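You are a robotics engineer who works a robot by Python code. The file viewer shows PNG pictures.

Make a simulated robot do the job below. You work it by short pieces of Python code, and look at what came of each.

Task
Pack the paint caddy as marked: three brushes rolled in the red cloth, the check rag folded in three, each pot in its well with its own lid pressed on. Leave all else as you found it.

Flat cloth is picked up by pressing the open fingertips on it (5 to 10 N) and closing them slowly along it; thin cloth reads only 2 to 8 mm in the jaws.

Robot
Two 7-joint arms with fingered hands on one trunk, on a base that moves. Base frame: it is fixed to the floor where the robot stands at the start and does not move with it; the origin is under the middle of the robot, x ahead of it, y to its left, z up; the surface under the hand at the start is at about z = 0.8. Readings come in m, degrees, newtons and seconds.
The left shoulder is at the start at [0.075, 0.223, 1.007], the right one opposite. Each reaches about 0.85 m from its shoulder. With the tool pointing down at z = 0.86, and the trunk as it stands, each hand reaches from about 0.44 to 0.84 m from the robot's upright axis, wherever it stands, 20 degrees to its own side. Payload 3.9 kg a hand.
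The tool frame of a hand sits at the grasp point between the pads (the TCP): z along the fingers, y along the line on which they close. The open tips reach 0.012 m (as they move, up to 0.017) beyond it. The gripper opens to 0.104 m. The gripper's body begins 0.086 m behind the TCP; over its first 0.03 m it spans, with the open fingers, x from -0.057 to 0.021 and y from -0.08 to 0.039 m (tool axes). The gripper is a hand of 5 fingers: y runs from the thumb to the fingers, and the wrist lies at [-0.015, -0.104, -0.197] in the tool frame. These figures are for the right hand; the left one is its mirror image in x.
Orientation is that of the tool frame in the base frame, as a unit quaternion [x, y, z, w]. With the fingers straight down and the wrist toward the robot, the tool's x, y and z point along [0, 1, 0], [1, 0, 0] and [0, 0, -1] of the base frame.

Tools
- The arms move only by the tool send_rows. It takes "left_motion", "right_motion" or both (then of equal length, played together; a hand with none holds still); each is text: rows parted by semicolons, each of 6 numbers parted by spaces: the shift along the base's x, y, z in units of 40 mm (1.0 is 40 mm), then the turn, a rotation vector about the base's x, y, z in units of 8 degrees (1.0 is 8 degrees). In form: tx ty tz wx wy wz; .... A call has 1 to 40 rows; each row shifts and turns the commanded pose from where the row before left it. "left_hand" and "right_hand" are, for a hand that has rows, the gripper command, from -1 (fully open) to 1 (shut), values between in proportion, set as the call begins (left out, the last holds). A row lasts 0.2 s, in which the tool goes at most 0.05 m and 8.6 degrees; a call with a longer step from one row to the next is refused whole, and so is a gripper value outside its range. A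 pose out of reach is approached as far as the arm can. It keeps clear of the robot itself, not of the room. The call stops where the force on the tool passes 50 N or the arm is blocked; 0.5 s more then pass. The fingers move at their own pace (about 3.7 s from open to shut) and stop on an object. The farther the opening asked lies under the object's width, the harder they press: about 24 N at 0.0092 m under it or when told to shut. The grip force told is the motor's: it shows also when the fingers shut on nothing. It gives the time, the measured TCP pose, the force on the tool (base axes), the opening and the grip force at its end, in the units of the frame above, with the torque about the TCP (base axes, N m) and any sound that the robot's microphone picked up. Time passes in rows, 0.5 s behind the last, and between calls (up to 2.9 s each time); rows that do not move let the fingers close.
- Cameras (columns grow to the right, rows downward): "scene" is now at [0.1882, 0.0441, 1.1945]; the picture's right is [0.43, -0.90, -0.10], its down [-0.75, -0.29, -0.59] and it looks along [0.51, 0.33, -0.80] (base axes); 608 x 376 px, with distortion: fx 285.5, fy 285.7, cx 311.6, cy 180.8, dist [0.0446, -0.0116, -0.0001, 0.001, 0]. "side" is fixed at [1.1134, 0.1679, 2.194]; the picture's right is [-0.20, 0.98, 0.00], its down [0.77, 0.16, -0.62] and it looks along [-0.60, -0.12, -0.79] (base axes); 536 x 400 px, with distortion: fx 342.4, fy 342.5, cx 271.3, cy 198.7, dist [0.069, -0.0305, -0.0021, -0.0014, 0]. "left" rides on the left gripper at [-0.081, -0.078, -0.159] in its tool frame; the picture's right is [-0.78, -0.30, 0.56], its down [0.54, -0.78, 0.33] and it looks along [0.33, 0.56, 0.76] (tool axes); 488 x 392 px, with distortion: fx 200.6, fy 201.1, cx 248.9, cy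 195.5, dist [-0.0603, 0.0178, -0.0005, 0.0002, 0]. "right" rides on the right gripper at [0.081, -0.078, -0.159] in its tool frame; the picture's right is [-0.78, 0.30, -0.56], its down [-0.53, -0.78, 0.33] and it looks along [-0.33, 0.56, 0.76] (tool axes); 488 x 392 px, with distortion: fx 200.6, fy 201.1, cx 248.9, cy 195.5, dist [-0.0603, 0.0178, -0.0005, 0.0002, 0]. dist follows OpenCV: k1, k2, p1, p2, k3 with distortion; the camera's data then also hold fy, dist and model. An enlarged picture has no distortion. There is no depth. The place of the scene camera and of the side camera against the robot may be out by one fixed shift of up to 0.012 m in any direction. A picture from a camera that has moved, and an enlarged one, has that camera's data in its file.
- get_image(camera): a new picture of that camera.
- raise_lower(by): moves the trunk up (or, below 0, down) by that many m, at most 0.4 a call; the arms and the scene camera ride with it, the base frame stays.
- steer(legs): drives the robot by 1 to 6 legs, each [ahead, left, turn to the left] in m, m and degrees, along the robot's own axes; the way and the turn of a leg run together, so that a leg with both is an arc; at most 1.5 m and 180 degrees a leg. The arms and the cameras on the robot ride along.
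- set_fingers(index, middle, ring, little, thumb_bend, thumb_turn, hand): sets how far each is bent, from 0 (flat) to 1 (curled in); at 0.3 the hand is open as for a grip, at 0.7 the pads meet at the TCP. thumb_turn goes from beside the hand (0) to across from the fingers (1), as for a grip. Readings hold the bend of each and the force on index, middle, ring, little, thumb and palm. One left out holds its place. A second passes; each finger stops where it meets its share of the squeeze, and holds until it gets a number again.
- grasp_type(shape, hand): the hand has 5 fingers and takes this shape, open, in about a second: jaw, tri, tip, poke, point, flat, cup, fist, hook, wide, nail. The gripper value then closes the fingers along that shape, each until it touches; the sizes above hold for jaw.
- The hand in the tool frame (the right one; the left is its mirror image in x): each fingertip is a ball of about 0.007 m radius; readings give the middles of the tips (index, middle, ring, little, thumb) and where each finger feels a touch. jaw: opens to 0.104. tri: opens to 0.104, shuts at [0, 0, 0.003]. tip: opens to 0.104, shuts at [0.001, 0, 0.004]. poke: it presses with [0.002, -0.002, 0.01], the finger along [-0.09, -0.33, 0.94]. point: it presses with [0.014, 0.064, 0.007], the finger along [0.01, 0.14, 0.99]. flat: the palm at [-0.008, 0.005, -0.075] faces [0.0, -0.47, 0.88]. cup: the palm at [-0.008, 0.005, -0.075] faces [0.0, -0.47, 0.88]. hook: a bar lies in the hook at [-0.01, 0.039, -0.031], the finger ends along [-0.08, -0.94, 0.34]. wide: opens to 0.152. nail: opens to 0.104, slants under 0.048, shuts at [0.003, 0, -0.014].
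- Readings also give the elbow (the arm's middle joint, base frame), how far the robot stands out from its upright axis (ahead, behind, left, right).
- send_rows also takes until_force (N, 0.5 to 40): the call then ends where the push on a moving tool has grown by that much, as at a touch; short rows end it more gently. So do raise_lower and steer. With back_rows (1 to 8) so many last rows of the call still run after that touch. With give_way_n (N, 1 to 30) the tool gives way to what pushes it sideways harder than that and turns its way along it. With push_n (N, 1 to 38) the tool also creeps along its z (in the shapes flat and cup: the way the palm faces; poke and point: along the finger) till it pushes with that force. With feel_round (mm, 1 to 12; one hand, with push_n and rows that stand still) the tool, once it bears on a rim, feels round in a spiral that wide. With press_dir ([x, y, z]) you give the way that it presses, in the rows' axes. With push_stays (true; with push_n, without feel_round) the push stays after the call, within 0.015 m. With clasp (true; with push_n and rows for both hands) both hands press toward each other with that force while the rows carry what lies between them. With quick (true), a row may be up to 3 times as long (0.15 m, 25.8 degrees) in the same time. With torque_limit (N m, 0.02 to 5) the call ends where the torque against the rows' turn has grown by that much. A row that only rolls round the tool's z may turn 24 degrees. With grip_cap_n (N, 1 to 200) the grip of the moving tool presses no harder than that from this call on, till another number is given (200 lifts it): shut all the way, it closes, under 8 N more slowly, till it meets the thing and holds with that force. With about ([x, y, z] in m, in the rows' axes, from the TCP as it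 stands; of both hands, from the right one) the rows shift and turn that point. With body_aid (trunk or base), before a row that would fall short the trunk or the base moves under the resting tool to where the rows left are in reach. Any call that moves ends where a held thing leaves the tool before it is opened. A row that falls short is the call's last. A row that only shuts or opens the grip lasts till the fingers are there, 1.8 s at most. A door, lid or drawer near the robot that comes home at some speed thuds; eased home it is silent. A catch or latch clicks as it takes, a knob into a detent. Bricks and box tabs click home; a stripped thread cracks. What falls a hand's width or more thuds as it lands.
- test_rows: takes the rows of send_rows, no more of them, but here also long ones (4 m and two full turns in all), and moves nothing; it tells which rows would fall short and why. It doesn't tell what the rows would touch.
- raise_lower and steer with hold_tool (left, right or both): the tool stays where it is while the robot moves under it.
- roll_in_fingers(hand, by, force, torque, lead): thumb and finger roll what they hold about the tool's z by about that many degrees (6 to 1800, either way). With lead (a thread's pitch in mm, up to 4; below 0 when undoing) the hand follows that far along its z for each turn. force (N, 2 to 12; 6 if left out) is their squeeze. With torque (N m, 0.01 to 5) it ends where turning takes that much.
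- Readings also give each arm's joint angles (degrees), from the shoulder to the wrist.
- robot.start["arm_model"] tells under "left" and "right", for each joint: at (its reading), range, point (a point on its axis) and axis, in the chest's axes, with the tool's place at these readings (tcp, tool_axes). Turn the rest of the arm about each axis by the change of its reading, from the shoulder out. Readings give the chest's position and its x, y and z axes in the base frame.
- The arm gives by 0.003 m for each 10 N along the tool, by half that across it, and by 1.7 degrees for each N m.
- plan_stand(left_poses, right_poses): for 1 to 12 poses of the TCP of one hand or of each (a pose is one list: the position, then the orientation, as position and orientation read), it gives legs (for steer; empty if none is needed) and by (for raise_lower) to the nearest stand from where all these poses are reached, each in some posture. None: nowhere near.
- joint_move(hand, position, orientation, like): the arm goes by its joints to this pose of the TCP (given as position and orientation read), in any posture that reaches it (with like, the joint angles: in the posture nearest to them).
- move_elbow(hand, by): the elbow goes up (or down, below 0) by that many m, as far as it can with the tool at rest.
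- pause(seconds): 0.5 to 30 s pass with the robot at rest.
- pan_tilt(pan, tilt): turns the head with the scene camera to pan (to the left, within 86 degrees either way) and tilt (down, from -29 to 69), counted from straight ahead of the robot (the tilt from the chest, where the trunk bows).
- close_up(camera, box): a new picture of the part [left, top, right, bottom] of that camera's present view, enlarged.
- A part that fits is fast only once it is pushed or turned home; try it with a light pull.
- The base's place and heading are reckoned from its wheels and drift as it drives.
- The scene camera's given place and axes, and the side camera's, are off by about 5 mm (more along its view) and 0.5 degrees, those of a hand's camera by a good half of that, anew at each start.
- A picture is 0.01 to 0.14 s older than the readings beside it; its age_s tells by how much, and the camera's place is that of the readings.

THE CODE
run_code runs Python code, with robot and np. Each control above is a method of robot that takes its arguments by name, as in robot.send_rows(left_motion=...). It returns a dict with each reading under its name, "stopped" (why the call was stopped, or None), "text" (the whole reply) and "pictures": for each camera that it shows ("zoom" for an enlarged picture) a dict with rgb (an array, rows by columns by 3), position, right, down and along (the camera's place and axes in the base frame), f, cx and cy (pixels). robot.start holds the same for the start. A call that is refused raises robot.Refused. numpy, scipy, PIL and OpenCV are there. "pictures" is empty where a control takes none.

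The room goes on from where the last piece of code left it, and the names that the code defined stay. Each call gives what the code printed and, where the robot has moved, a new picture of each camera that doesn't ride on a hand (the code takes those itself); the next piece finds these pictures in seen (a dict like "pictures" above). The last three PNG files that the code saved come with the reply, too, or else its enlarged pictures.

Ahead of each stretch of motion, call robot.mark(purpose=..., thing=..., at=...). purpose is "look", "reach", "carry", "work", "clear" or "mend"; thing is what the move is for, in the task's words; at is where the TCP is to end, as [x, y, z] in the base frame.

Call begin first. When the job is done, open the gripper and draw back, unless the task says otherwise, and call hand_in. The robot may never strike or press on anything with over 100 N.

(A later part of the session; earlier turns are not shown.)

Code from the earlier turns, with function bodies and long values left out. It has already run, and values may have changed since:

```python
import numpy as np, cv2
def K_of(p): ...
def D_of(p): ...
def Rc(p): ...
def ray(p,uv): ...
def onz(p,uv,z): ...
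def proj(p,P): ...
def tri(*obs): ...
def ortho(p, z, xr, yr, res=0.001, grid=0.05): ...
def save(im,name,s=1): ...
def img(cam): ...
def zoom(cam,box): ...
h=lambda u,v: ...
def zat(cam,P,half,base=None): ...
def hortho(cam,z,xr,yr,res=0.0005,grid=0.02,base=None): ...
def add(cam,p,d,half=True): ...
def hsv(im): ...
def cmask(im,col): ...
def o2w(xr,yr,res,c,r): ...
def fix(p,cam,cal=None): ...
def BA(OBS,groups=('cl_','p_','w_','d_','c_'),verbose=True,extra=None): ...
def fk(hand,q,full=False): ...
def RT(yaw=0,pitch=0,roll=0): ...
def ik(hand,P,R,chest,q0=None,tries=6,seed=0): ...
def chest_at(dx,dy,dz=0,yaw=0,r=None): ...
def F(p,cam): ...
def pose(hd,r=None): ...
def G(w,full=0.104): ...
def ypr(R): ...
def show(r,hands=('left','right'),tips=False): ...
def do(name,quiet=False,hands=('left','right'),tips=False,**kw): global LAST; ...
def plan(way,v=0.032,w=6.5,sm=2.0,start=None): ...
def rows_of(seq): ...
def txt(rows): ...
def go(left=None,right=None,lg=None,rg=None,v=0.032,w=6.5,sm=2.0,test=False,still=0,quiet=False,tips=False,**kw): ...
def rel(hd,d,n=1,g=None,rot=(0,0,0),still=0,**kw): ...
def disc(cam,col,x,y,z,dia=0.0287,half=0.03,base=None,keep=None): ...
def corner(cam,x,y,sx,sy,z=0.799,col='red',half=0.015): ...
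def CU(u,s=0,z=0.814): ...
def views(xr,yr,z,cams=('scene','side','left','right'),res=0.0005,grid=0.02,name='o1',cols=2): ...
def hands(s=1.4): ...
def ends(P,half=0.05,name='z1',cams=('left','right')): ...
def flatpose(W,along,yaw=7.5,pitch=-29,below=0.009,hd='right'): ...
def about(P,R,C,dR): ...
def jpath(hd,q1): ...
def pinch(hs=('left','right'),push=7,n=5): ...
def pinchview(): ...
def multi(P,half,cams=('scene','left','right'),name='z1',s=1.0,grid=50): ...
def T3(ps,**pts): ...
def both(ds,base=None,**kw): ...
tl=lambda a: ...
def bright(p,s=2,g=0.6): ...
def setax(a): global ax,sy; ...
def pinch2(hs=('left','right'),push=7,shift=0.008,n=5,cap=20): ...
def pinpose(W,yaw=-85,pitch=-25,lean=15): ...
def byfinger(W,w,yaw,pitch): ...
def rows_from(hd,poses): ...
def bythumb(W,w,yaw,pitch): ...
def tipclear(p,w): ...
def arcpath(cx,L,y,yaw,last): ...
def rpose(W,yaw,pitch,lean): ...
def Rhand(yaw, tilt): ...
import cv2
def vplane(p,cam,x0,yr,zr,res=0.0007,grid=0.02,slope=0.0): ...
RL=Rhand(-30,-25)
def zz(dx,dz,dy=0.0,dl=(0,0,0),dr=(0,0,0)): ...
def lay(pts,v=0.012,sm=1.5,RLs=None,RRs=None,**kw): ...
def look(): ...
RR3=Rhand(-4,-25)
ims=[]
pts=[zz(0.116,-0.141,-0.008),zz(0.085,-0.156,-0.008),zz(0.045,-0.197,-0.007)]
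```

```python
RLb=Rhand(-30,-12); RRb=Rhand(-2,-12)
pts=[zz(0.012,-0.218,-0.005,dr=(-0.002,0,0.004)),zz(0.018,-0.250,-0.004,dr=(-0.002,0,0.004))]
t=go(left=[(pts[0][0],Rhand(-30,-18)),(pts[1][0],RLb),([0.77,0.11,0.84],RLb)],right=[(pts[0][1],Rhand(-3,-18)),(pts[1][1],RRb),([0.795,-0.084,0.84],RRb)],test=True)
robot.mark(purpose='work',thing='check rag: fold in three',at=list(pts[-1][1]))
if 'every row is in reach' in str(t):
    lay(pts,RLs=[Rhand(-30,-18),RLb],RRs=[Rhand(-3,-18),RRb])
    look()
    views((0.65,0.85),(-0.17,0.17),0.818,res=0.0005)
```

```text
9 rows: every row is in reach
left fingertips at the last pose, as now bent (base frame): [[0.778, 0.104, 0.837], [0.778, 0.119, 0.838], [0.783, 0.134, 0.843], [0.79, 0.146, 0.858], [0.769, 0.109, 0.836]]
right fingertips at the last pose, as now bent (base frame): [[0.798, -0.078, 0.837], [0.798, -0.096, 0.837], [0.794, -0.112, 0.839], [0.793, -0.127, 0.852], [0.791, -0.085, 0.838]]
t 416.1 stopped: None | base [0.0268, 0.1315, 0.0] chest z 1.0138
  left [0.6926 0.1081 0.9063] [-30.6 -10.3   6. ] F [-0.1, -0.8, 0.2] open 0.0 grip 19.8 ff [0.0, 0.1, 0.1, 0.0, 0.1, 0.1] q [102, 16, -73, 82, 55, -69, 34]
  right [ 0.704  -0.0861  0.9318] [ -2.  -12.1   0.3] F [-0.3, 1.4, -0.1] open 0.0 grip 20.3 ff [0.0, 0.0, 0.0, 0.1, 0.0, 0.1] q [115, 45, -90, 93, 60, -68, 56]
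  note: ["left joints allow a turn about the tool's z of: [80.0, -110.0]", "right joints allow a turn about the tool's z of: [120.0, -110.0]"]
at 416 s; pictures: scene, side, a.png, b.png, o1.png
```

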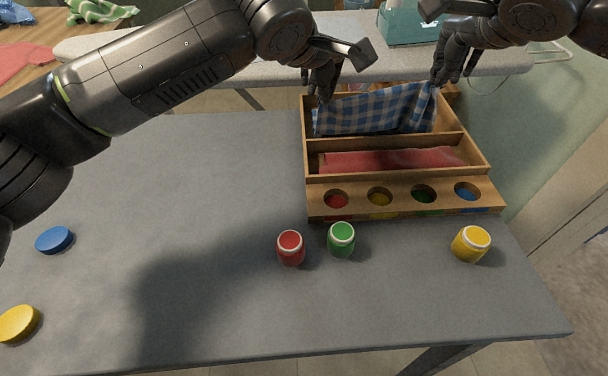

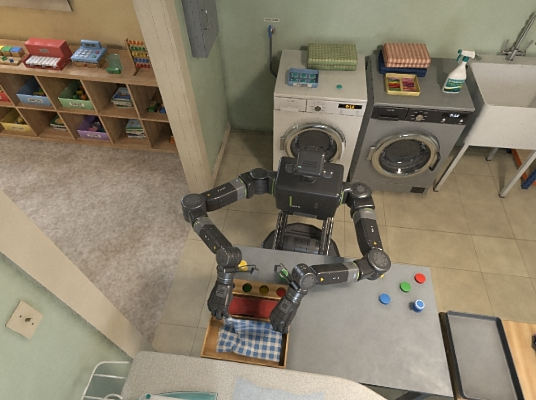

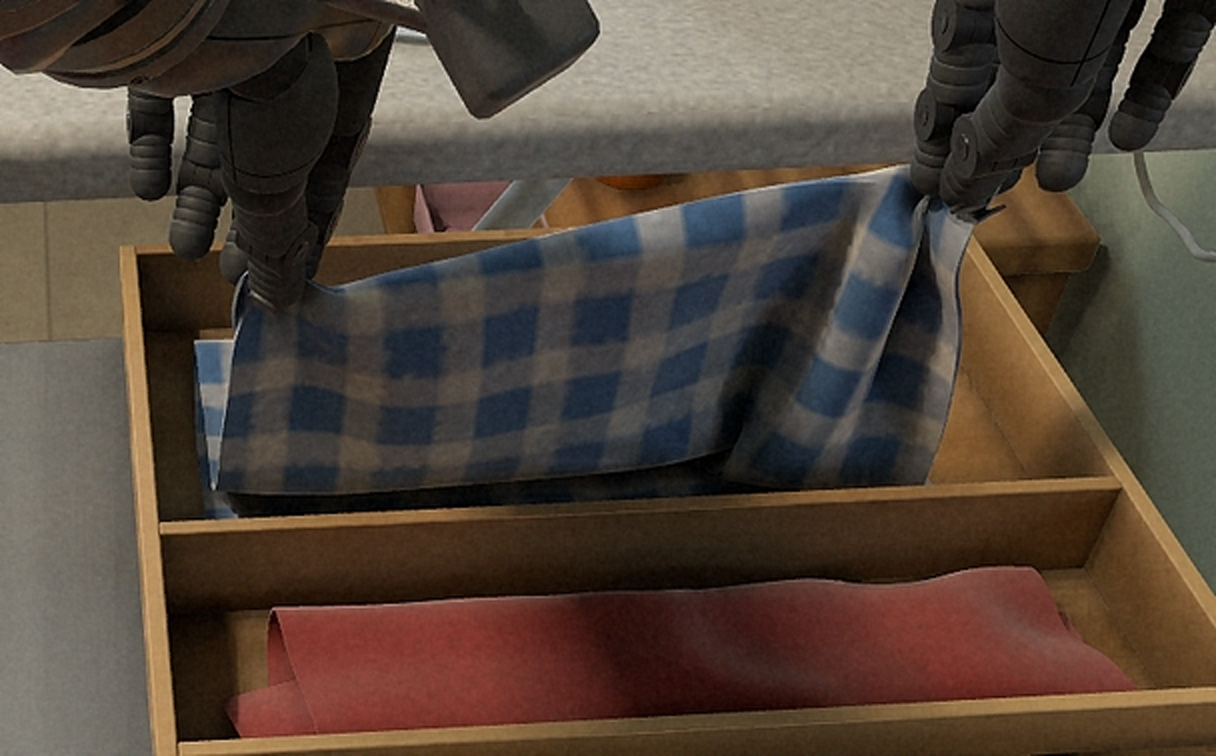

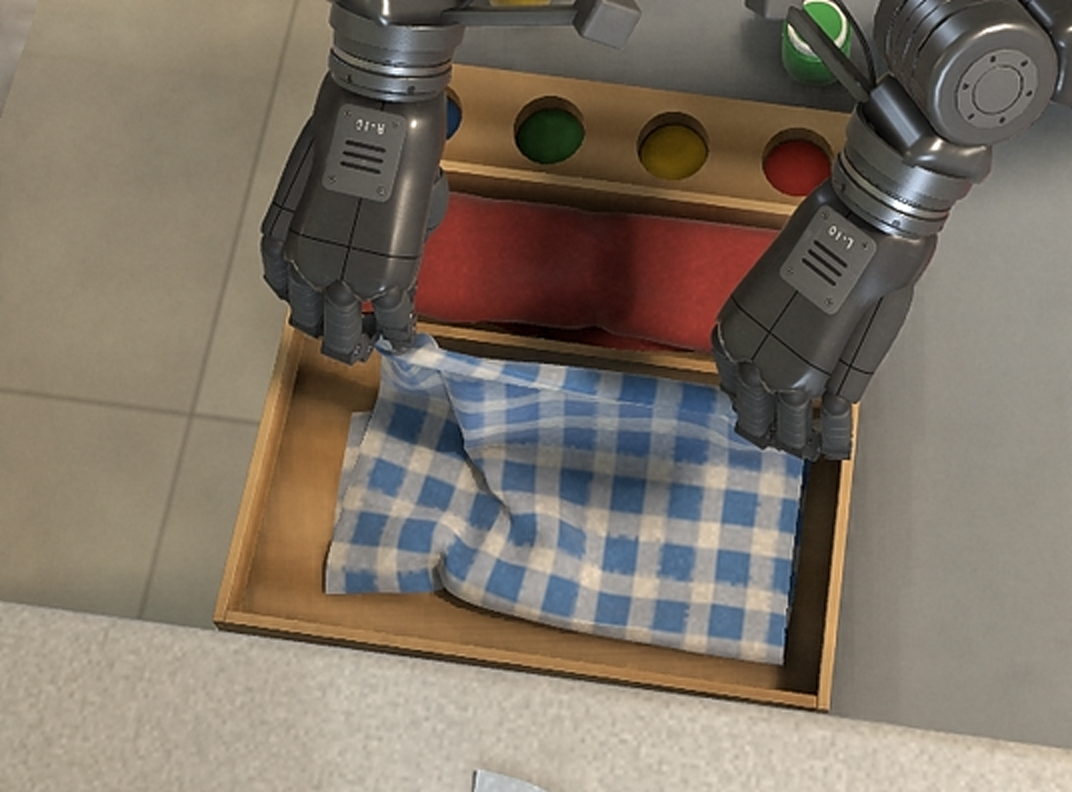

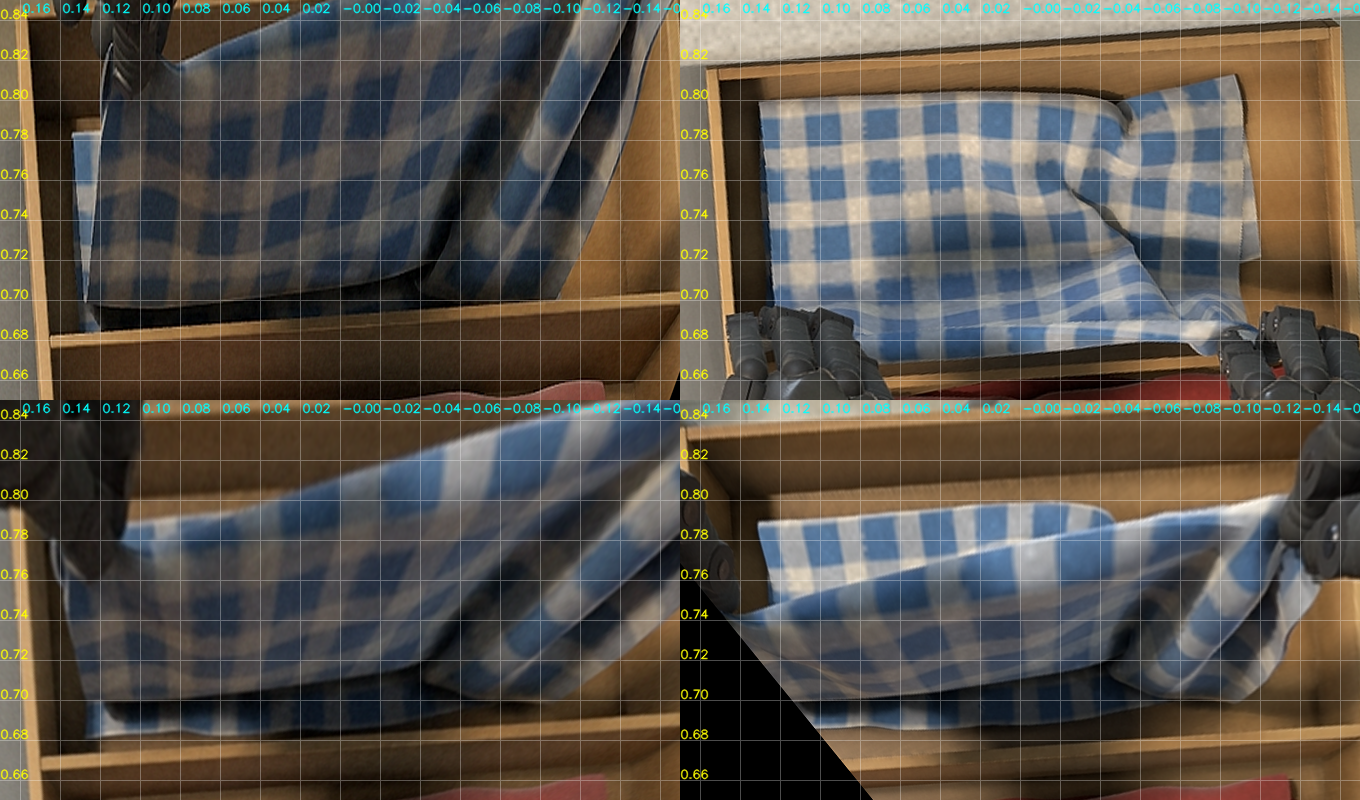

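```python
def xzplane(p,cam,y0,xr,zr,res=0.0005,grid=0.02):
    q=F(p,cam); xs=np.arange(xr[0],xr[1],res); zs=np.arange(zr[1],zr[0],-res)
    X,Zz=np.meshgrid(xs,zs); uv=proj(q,np.stack([X,np.full_like(X,y0),Zz],-1).reshape(-1,3))
    im=cv2.remap(p['rgb'],uv[:,0].reshape(X.shape).astype(np.float32),uv[:,1].reshape(X.shape).astype(np.float32),cv2.INTER_CUBIC)
    im=(np.clip(im/255*1.25,0,1)**0.65*255).astype(np.uint8).copy()
    for x in np.arange(np.ceil(xr[0]/grid)*grid,xr[1],grid):
        c=int((x-xr[0])/res); cv2.line(im,(c,0),(c,im.shape[0]),(200,200,200),1); cv2.putText(im,f'{x:.2f}',(c+2,12),0,0.4,(0,255,255),1)
    for z in np.arange(np.ceil(zr[0]/grid)*grid,zr[1],grid):
        c=int((zr[1]-z)/res); cv2.line(im,(0,c),(im.shape[1],c),(200,200,200),1); cv2.putText(im,f'{z:.2f}',(0,c-2),0,0.4,(255,255,0),1)
    return im
save(np.hstack([xzplane(img('left'),'left',-0.082,(0.62,0.82),(0.86,1.08)),xzplane(img('right'),'right',0.10,(0.62,0.82),(0.86,1.08))]),'a',1.5)
zd=F(zoom('side',[180,270,310,380]),'side')
for z in (0.87,0.885):
    print([onz(zd,np.array(uv)/2,z).round(3).tolist() for uv in [(150,620),(350,648),(550,675),(750,704),(900,724)]])
hands()
```

```text
[[0.854, -0.178, 0.87], [0.846, -0.077, 0.87], [0.839, 0.022, 0.87], [0.832, 0.12, 0.87], [0.826, 0.193, 0.87]]
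[[0.857, -0.174, 0.885], [0.849, -0.074, 0.885], [0.842, 0.024, 0.885], [0.835, 0.121, 0.885], [0.829, 0.193, 0.885]]
at 416 s; pictures: a.png, h.png
```

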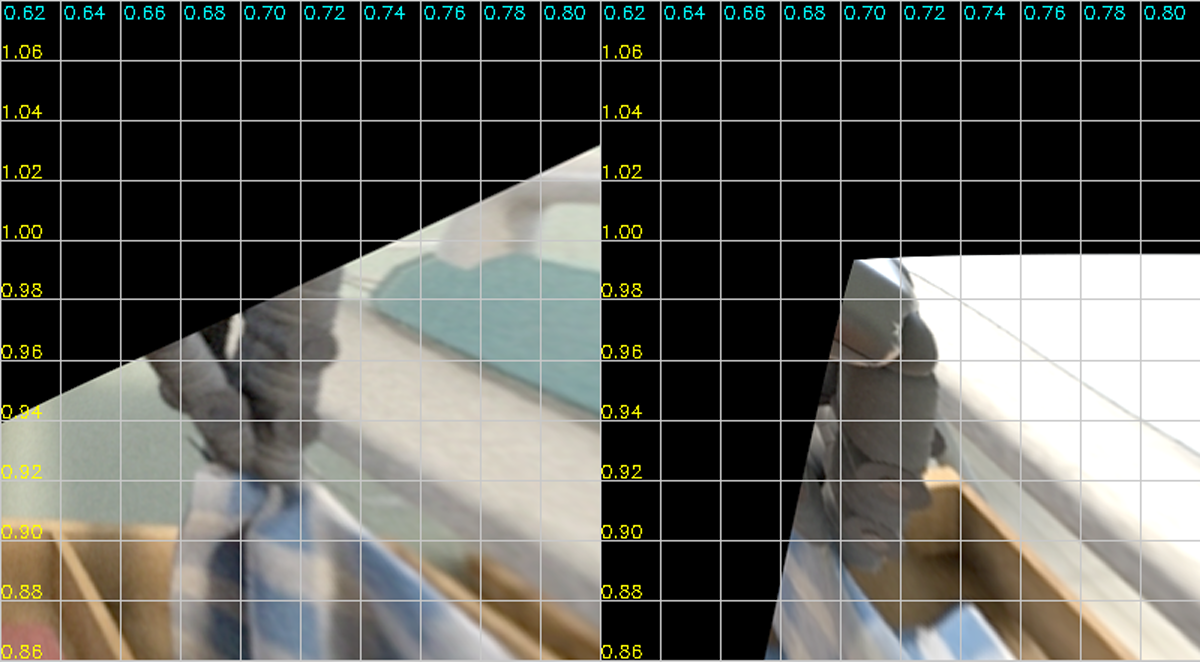

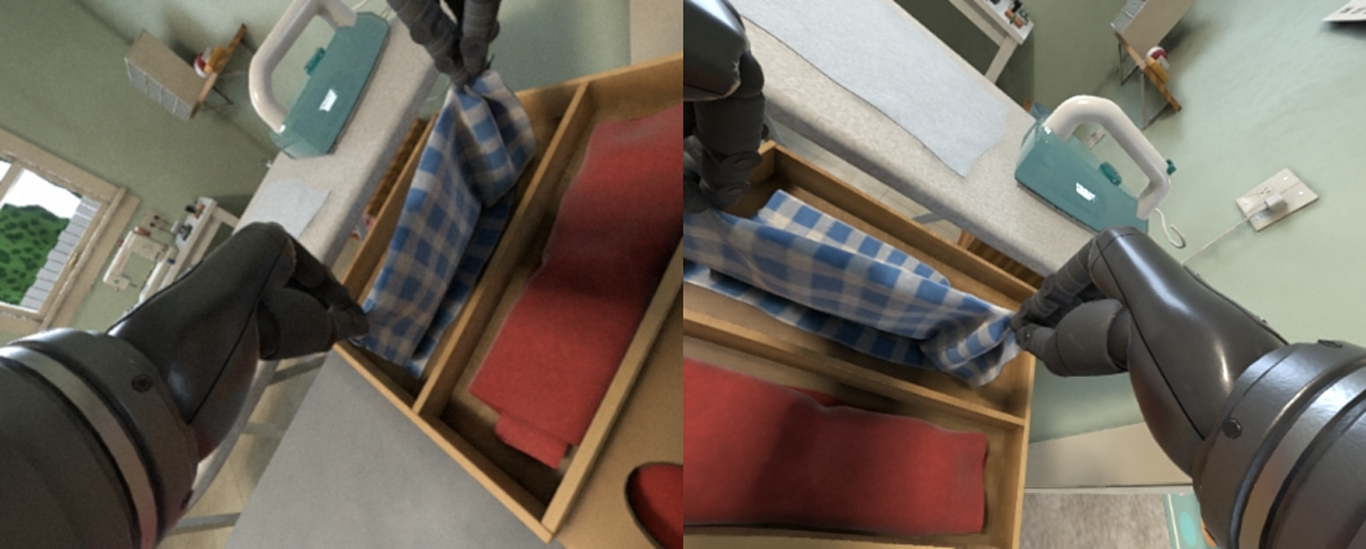

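```python
Ls=[([0.715,0.110,0.893],Rhand(-30,-10)),([0.745,0.112,0.868],Rhand(-30,-8)),([0.764,0.113,0.838],Rhand(-30,-6))]
Rs=[([0.733,-0.085,0.916],Rhand(3,-12)),([0.769,-0.083,0.880],Rhand(10,-13)),([0.791,-0.082,0.840],Rhand(15,-14))]
t=go(left=Ls,right=Rs,test=True)
robot.mark(purpose='work',thing='check rag: fold in three',at=Rs[-1][0])
if 'every row is in reach' in str(t):
    go(left=Ls,right=Rs,v=0.011,sm=1.5,still=1,until_force=6)
    look()
    views((0.65,0.85),(-0.17,0.17),0.822,res=0.0005)
```

```text
7 rows: every row is in reach
left fingertips at the last pose, as now bent (base frame): [[0.772, 0.107, 0.834], [0.772, 0.122, 0.835], [0.777, 0.137, 0.84], [0.786, 0.149, 0.854], [0.763, 0.112, 0.835]]
right fingertips at the last pose, as now bent (base frame): [[0.793, -0.076, 0.837], [0.798, -0.093, 0.838], [0.799, -0.109, 0.841], [0.801, -0.123, 0.855], [0.789, -0.084, 0.838]]
t 422.1 stopped: None | base [0.0268, 0.1315, 0.0] chest z 1.0134
  left [0.7633 0.1131 0.838 ] [-30.3  -5.4   2.8] F [-0.1, -0.7, 0.3] open 0.0 grip 20.4 ff [0.1, 0.0, 0.1, 0.1, 0.0, 0.0] q [97, 7, -72, 55, 61, -60, 16]
  right [ 0.7909 -0.0821  0.8399] [ 15.4 -13.6  -3.5] F [-0.5, 0.9, 0.4] open 0.0 grip 20.2 ff [0.0, 0.0, 0.0, 0.0, 0.0, 0.0] q [104, 36, -90, 69, 67, -44, 26]
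  note: ["left joints allow a turn about the tool's z of: [40.0, -70.0]", "right joints allow a turn about the tool's z of: [100.0, -50.0]"]
at 422 s; pictures: scene, side, a.png, b.png, o1.png
```

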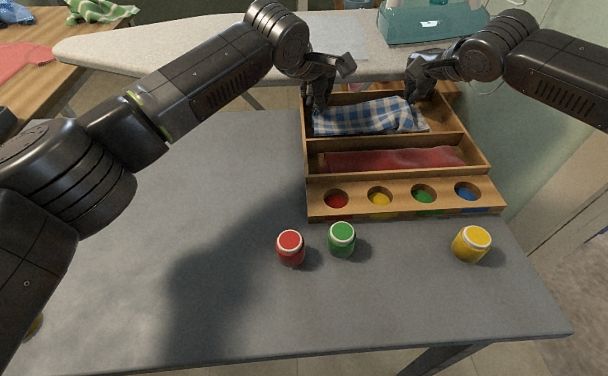

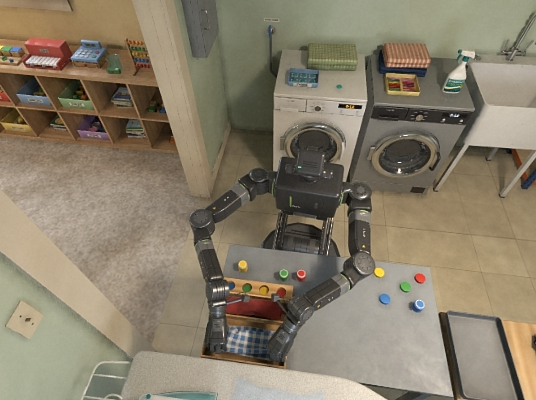

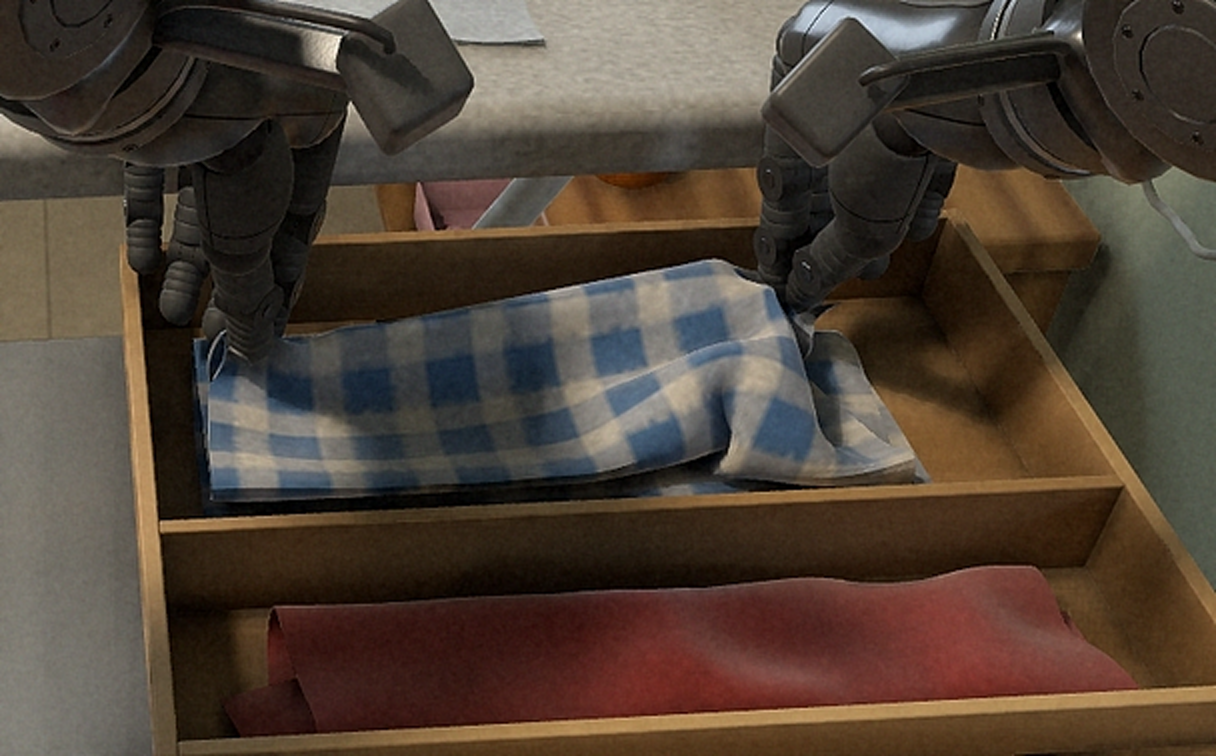

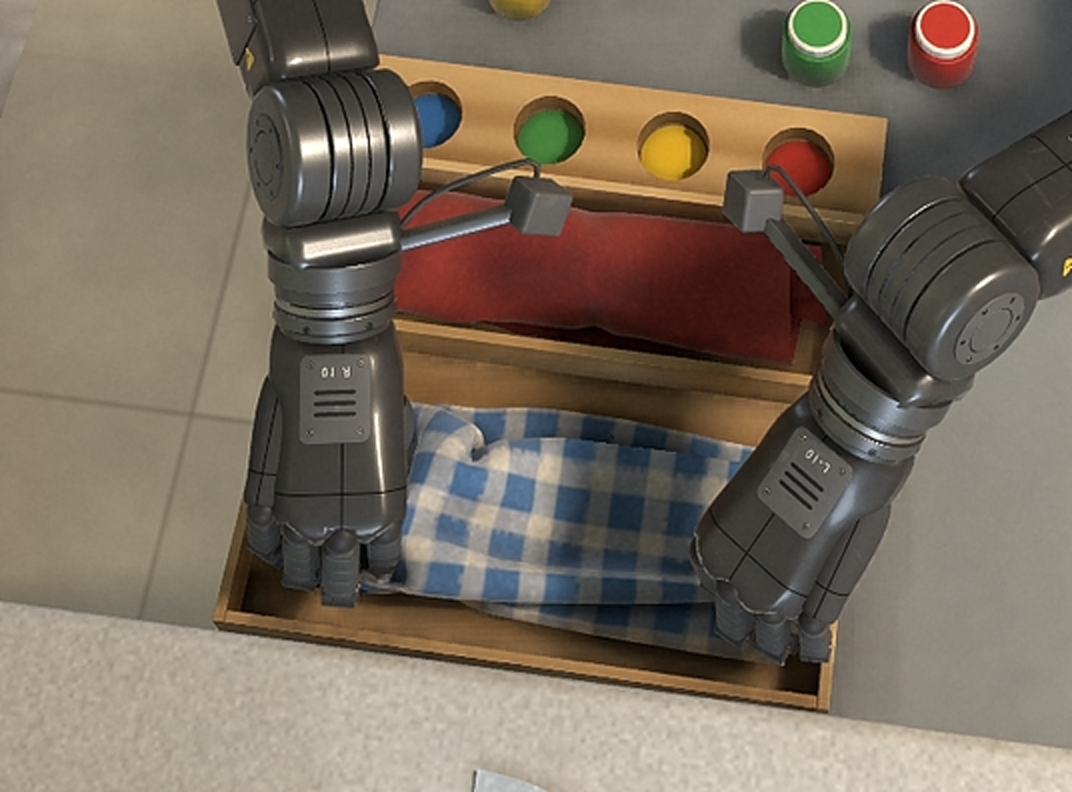

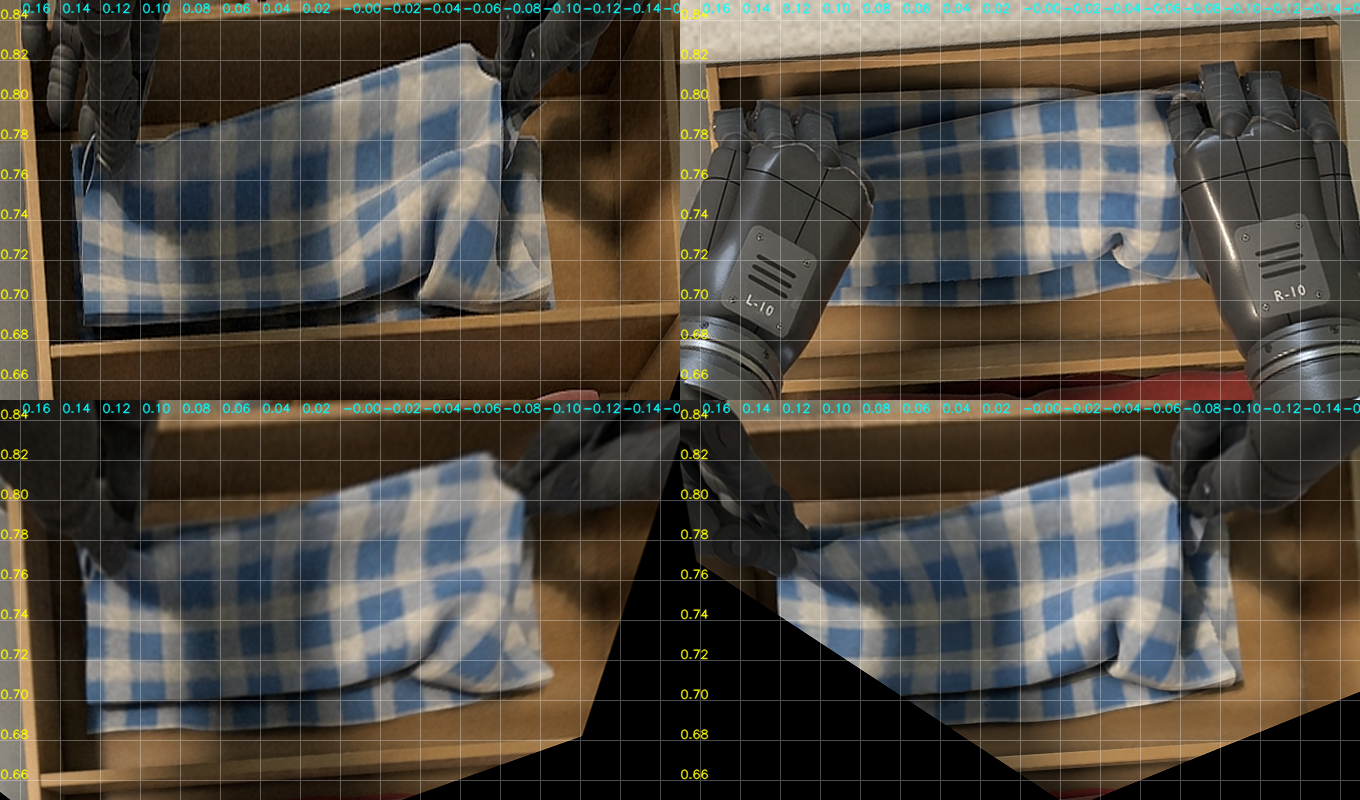

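```python
def bright(im,g=0.65): return (255*(im/255.)**g).astype(np.uint8)
a=zat('right',[0.77,-0.08,0.83],0.055); b=zat('left',[0.76,0.11,0.83],0.05); c=zat('scene',[0.77,-0.08,0.83],0.055); d=zat('side',[0.78,0.0,0.83],0.11)
save(bright(np.hstack([a['rgb'],b['rgb']])),'a',1.4); save(bright(c['rgb']),'b',1.8); save(d['rgb'],'c',2)
```

```text
at 422 s; pictures: a.png, b.png, c.png
```

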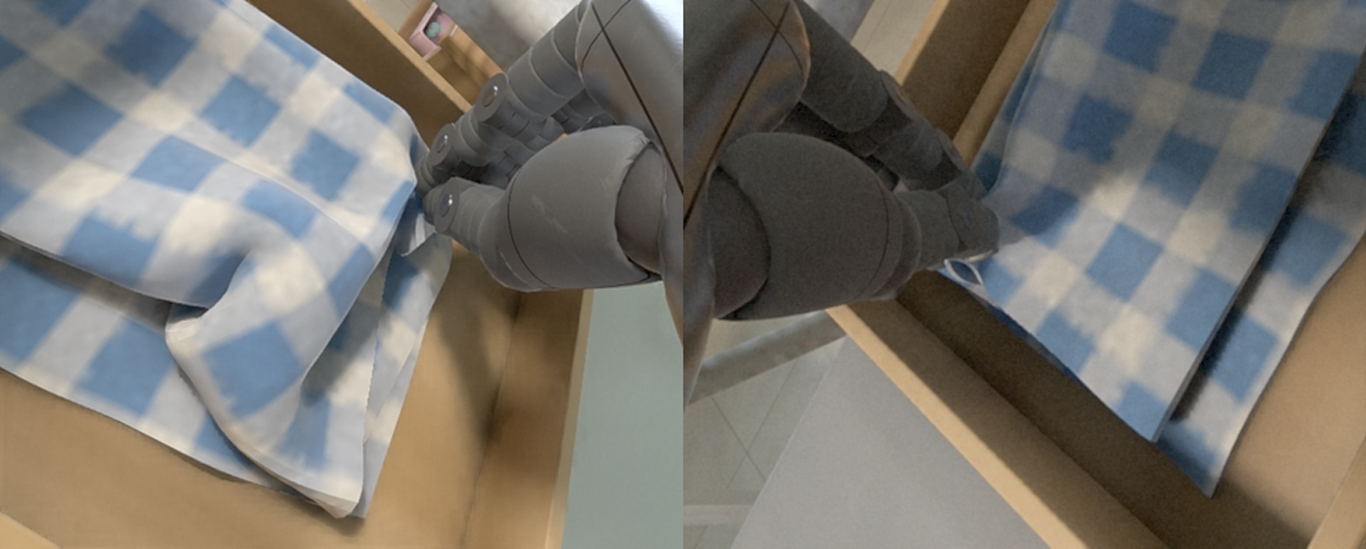

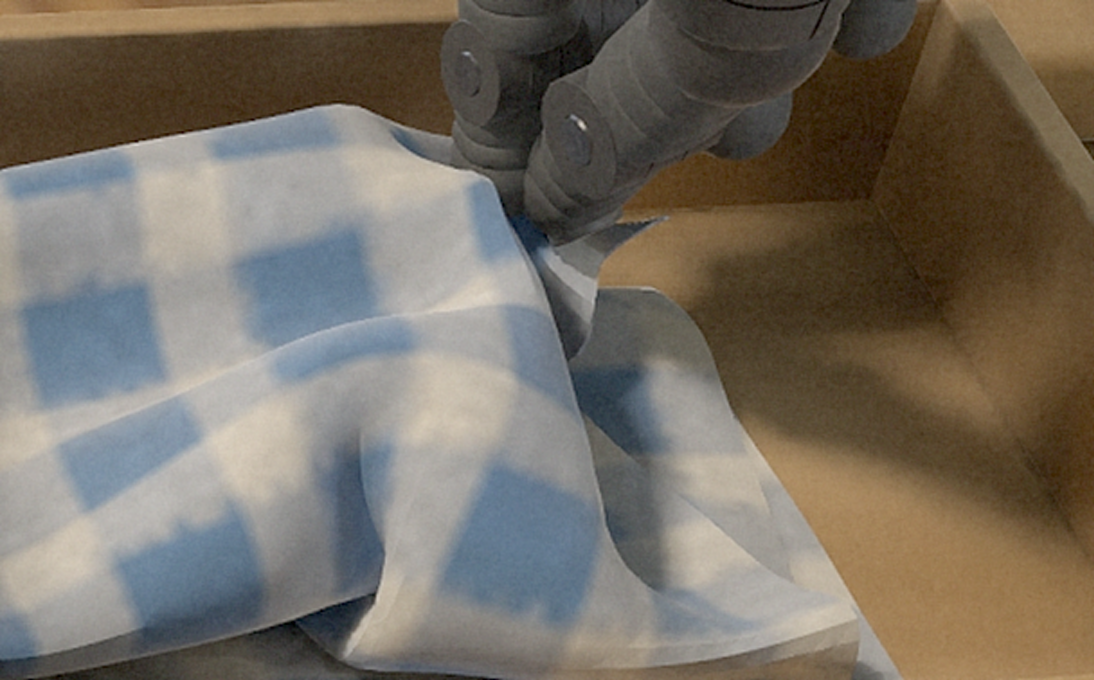

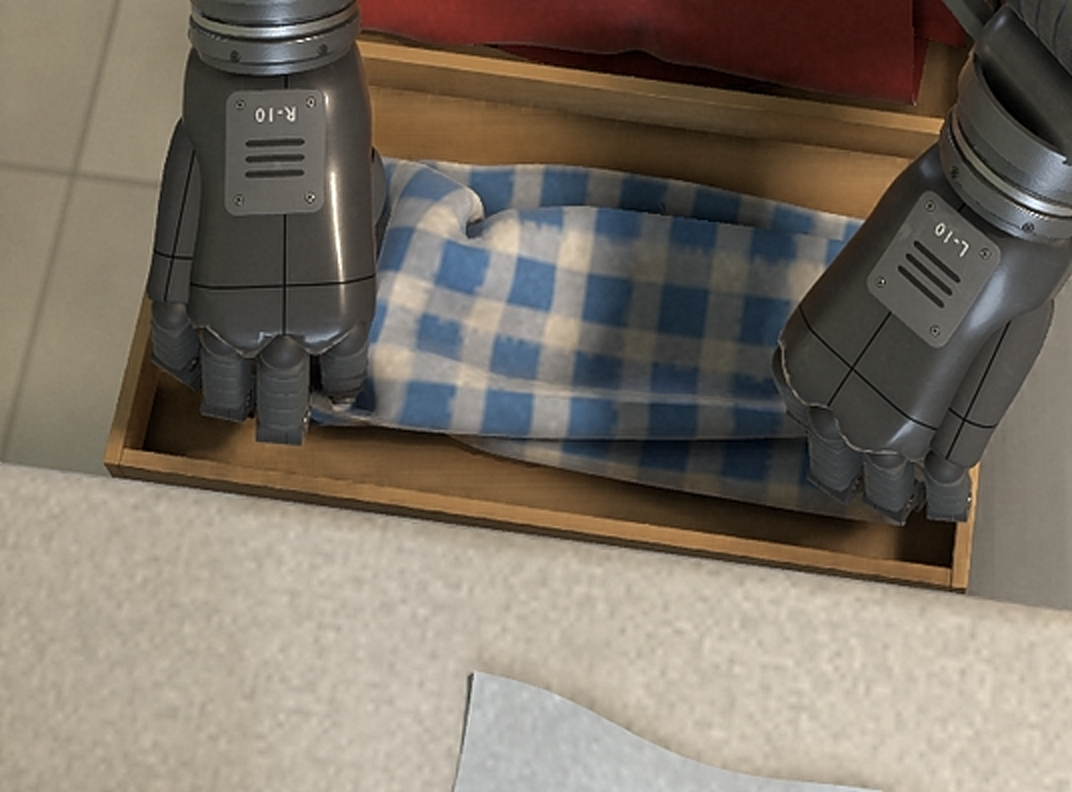

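```python
Ls=[([0.762,0.113,0.866],Rhand(-25,-32))]
Rs=[([0.793,-0.083,0.862],Rhand(20,-28))]
t=go(left=Ls,right=Rs,test=True)
robot.mark(purpose='work',thing='check rag: lay the end flat',at=Ls[-1][0])
if 'every row is in reach' in str(t):
    go(left=Ls,right=Rs,v=0.008,w=5,sm=1.5,still=1)
    a=zat('right',[0.77,-0.0,0.84],0.09); b=zat('left',[0.76,0.11,0.85],0.05); c=zat('scene',[0.76,0.0,0.84],0.11); d=zat('side',[0.78,0.0,0.84],0.11)
    save(bright(np.hstack([a['rgb'],b['rgb']])),'a',1.4); save(bright(c['rgb']),'b',1.8); save(d['rgb'],'c',2)
```

```text
7 rows: every row is in reach
left fingertips at the last pose, as now bent (base frame): [[0.773, 0.107, 0.866], [0.77, 0.123, 0.866], [0.771, 0.138, 0.872], [0.772, 0.151, 0.888], [0.763, 0.112, 0.863]]
right fingertips at the last pose, as now bent (base frame): [[0.795, -0.077, 0.859], [0.801, -0.093, 0.863], [0.802, -0.109, 0.867], [0.802, -0.123, 0.881], [0.792, -0.086, 0.86]]
t 424.1 stopped: None | base [0.0268, 0.1315, 0.0] chest z 1.013
  left [0.7626 0.1128 0.8663] [-28.8 -28.4  14.9] F [0.0, -0.2, 0.0] open 0.0 grip 19.8 ff [0.0, 0.1, 0.1, 0.0, 0.1, 0.0] q [93, 16, -77, 80, 24, -54, 47]
  right [ 0.7928 -0.0831  0.8628] [ 22.5 -26.2 -10.1] F [-0.5, 0.9, 0.3] open 0.0 grip 20.2 ff [0.0, 0.0, 0.0, 0.1, 0.1, 0.0] q [102, 42, -90, 79, 50, -34, 35]
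  note: ["left joints allow a turn about the tool's z of: [90.0, -100.0]", "right joints allow a turn about the tool's z of: [130.0, -10.0]"]
at 424 s; pictures: scene, side, a.png, b.png, c.png
```

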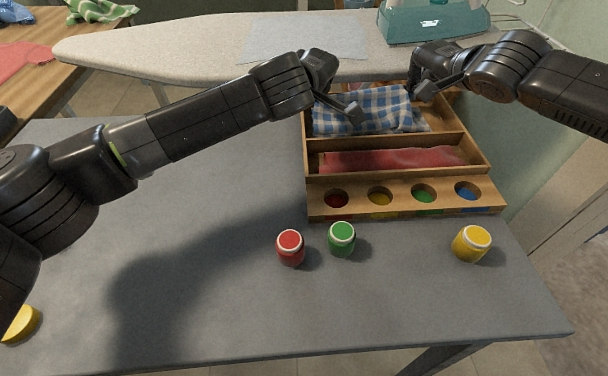

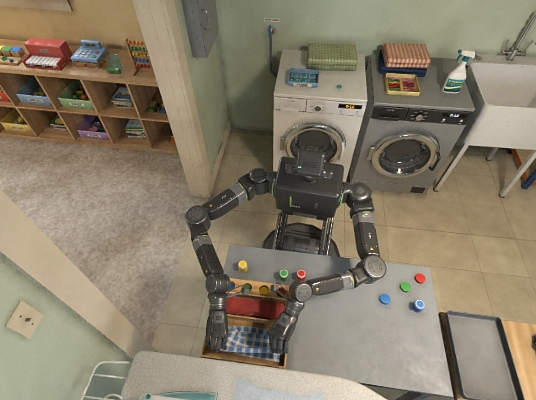

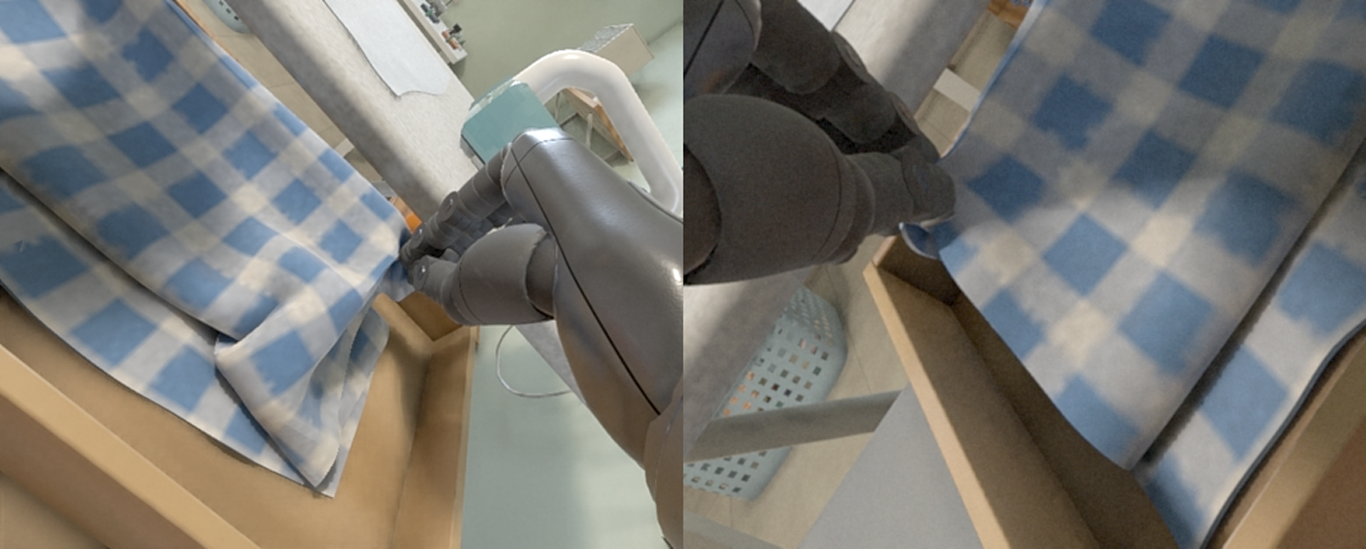

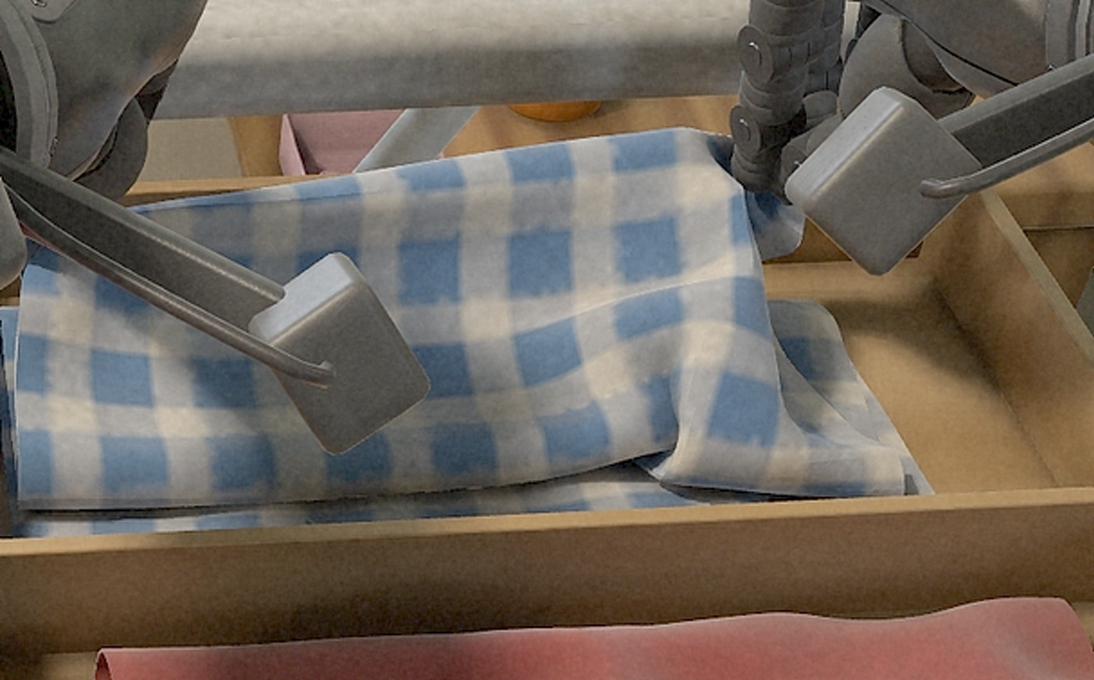

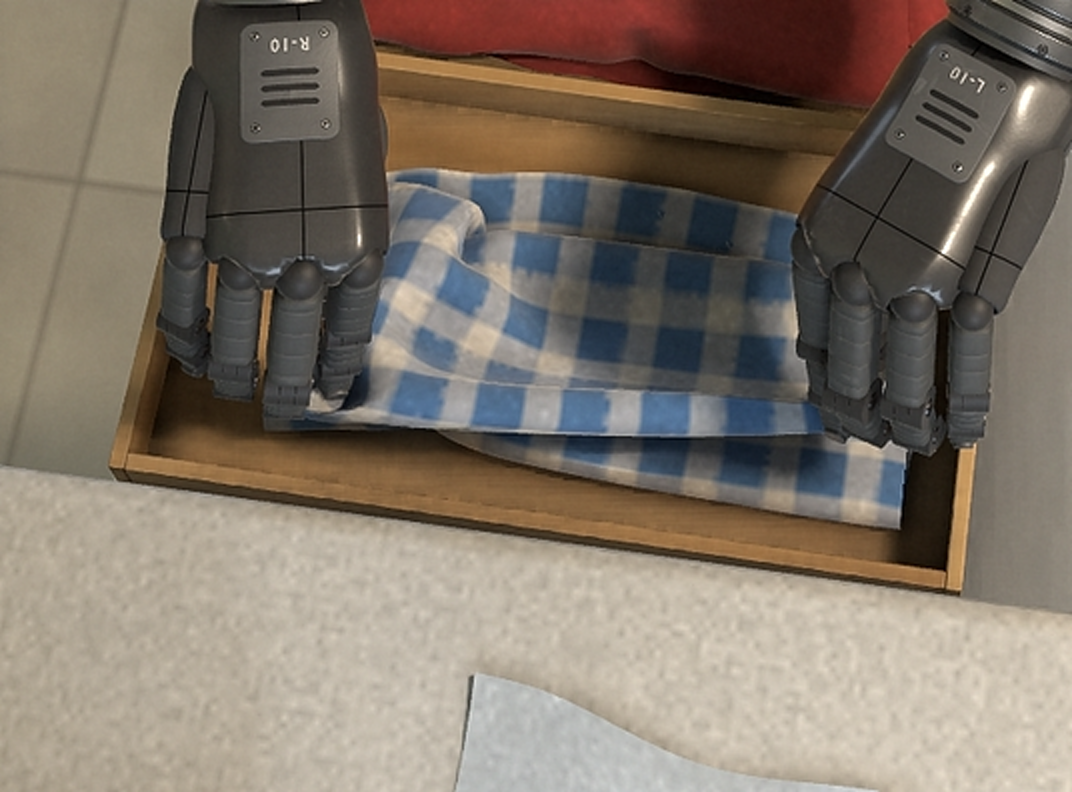

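```python
Ls=[([0.757,0.114,0.835],Rhand(-25,-32))]
Rs=[([0.790,-0.087,0.836],Rhand(20,-28))]
robot.mark(purpose='carry',thing='check rag',at=Ls[-1][0])
go(left=Ls,right=Rs,v=0.008,w=5,sm=1.5,until_force=5)
robot.mark(purpose='clear',thing='check rag',at=[0.785,-0.09,0.84])
do('send_rows',right_motion='0 0 0 0 0 0',right_hand=G(0.022))
a=zat('right',[0.77,-0.05,0.83],0.07); b=zat('left',[0.76,0.11,0.84],0.05); c=zat('scene',[0.76,0.0,0.83],0.11); d=zat('side',[0.78,0.0,0.83],0.11)
save(bright(np.hstack([a['rgb'],b['rgb']])),'a',1.4); save(bright(c['rgb']),'b',1.8); save(d['rgb'],'c',2)
```

```text
t 426.1 stopped: None | base [0.0268, 0.1315, 0.0] chest z 1.0127
  left [0.7566 0.1136 0.834 ] [-28.7 -28.9  14.6] F [0.2, -1.4, 0.2] open 0.0 grip 20.2 ff [0.0, 0.1, 0.0, 0.0, 0.0, 0.0] q [90, 17, -79, 81, 19, -53, 50]
  right [ 0.7903 -0.0866  0.8357] [ 22.2 -26.  -10.5] F [-0.8, 2.3, 0.4] open 0.0 grip 20.1 ff [0.0, 0.1, 0.0, 0.1, 0.1, 0.1] q [99, 43, -89, 80, 45, -33, 38]
  note: ["left joints allow a turn about the tool's z of: [40.0, -100.0]", "right joints allow a turn about the tool's z of: [130.0, -10.0]"]
t 427.5 stopped: None | base [0.0268, 0.1315, 0.0] chest z 1.0128
  left [0.7569 0.1144 0.8348] [-28.6 -28.9  14.6] F [-0.1, 0.7, 0.2] open 0.0 grip 20.4 ff [0.0, 0.0, 0.0, 0.0, 0.1, 0.0] q [90, 17, -79, 81, 20, -53, 50]
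  right [ 0.7903 -0.0876  0.8359] [ 22.2 -26.  -10.5] F [-0.5, 0.2, 0.4] open 0.0207 grip 0.0 ff [0.0, 0.0, 0.0, 0.0, 0.0, 0.1] q [99, 43, -89, 80, 45, -33, 38]
  note: ["right joints allow a turn about the tool's z of: [130.0, -10.0]"]
at 428 s; pictures: scene, side, a.png, b.png, c.png
```

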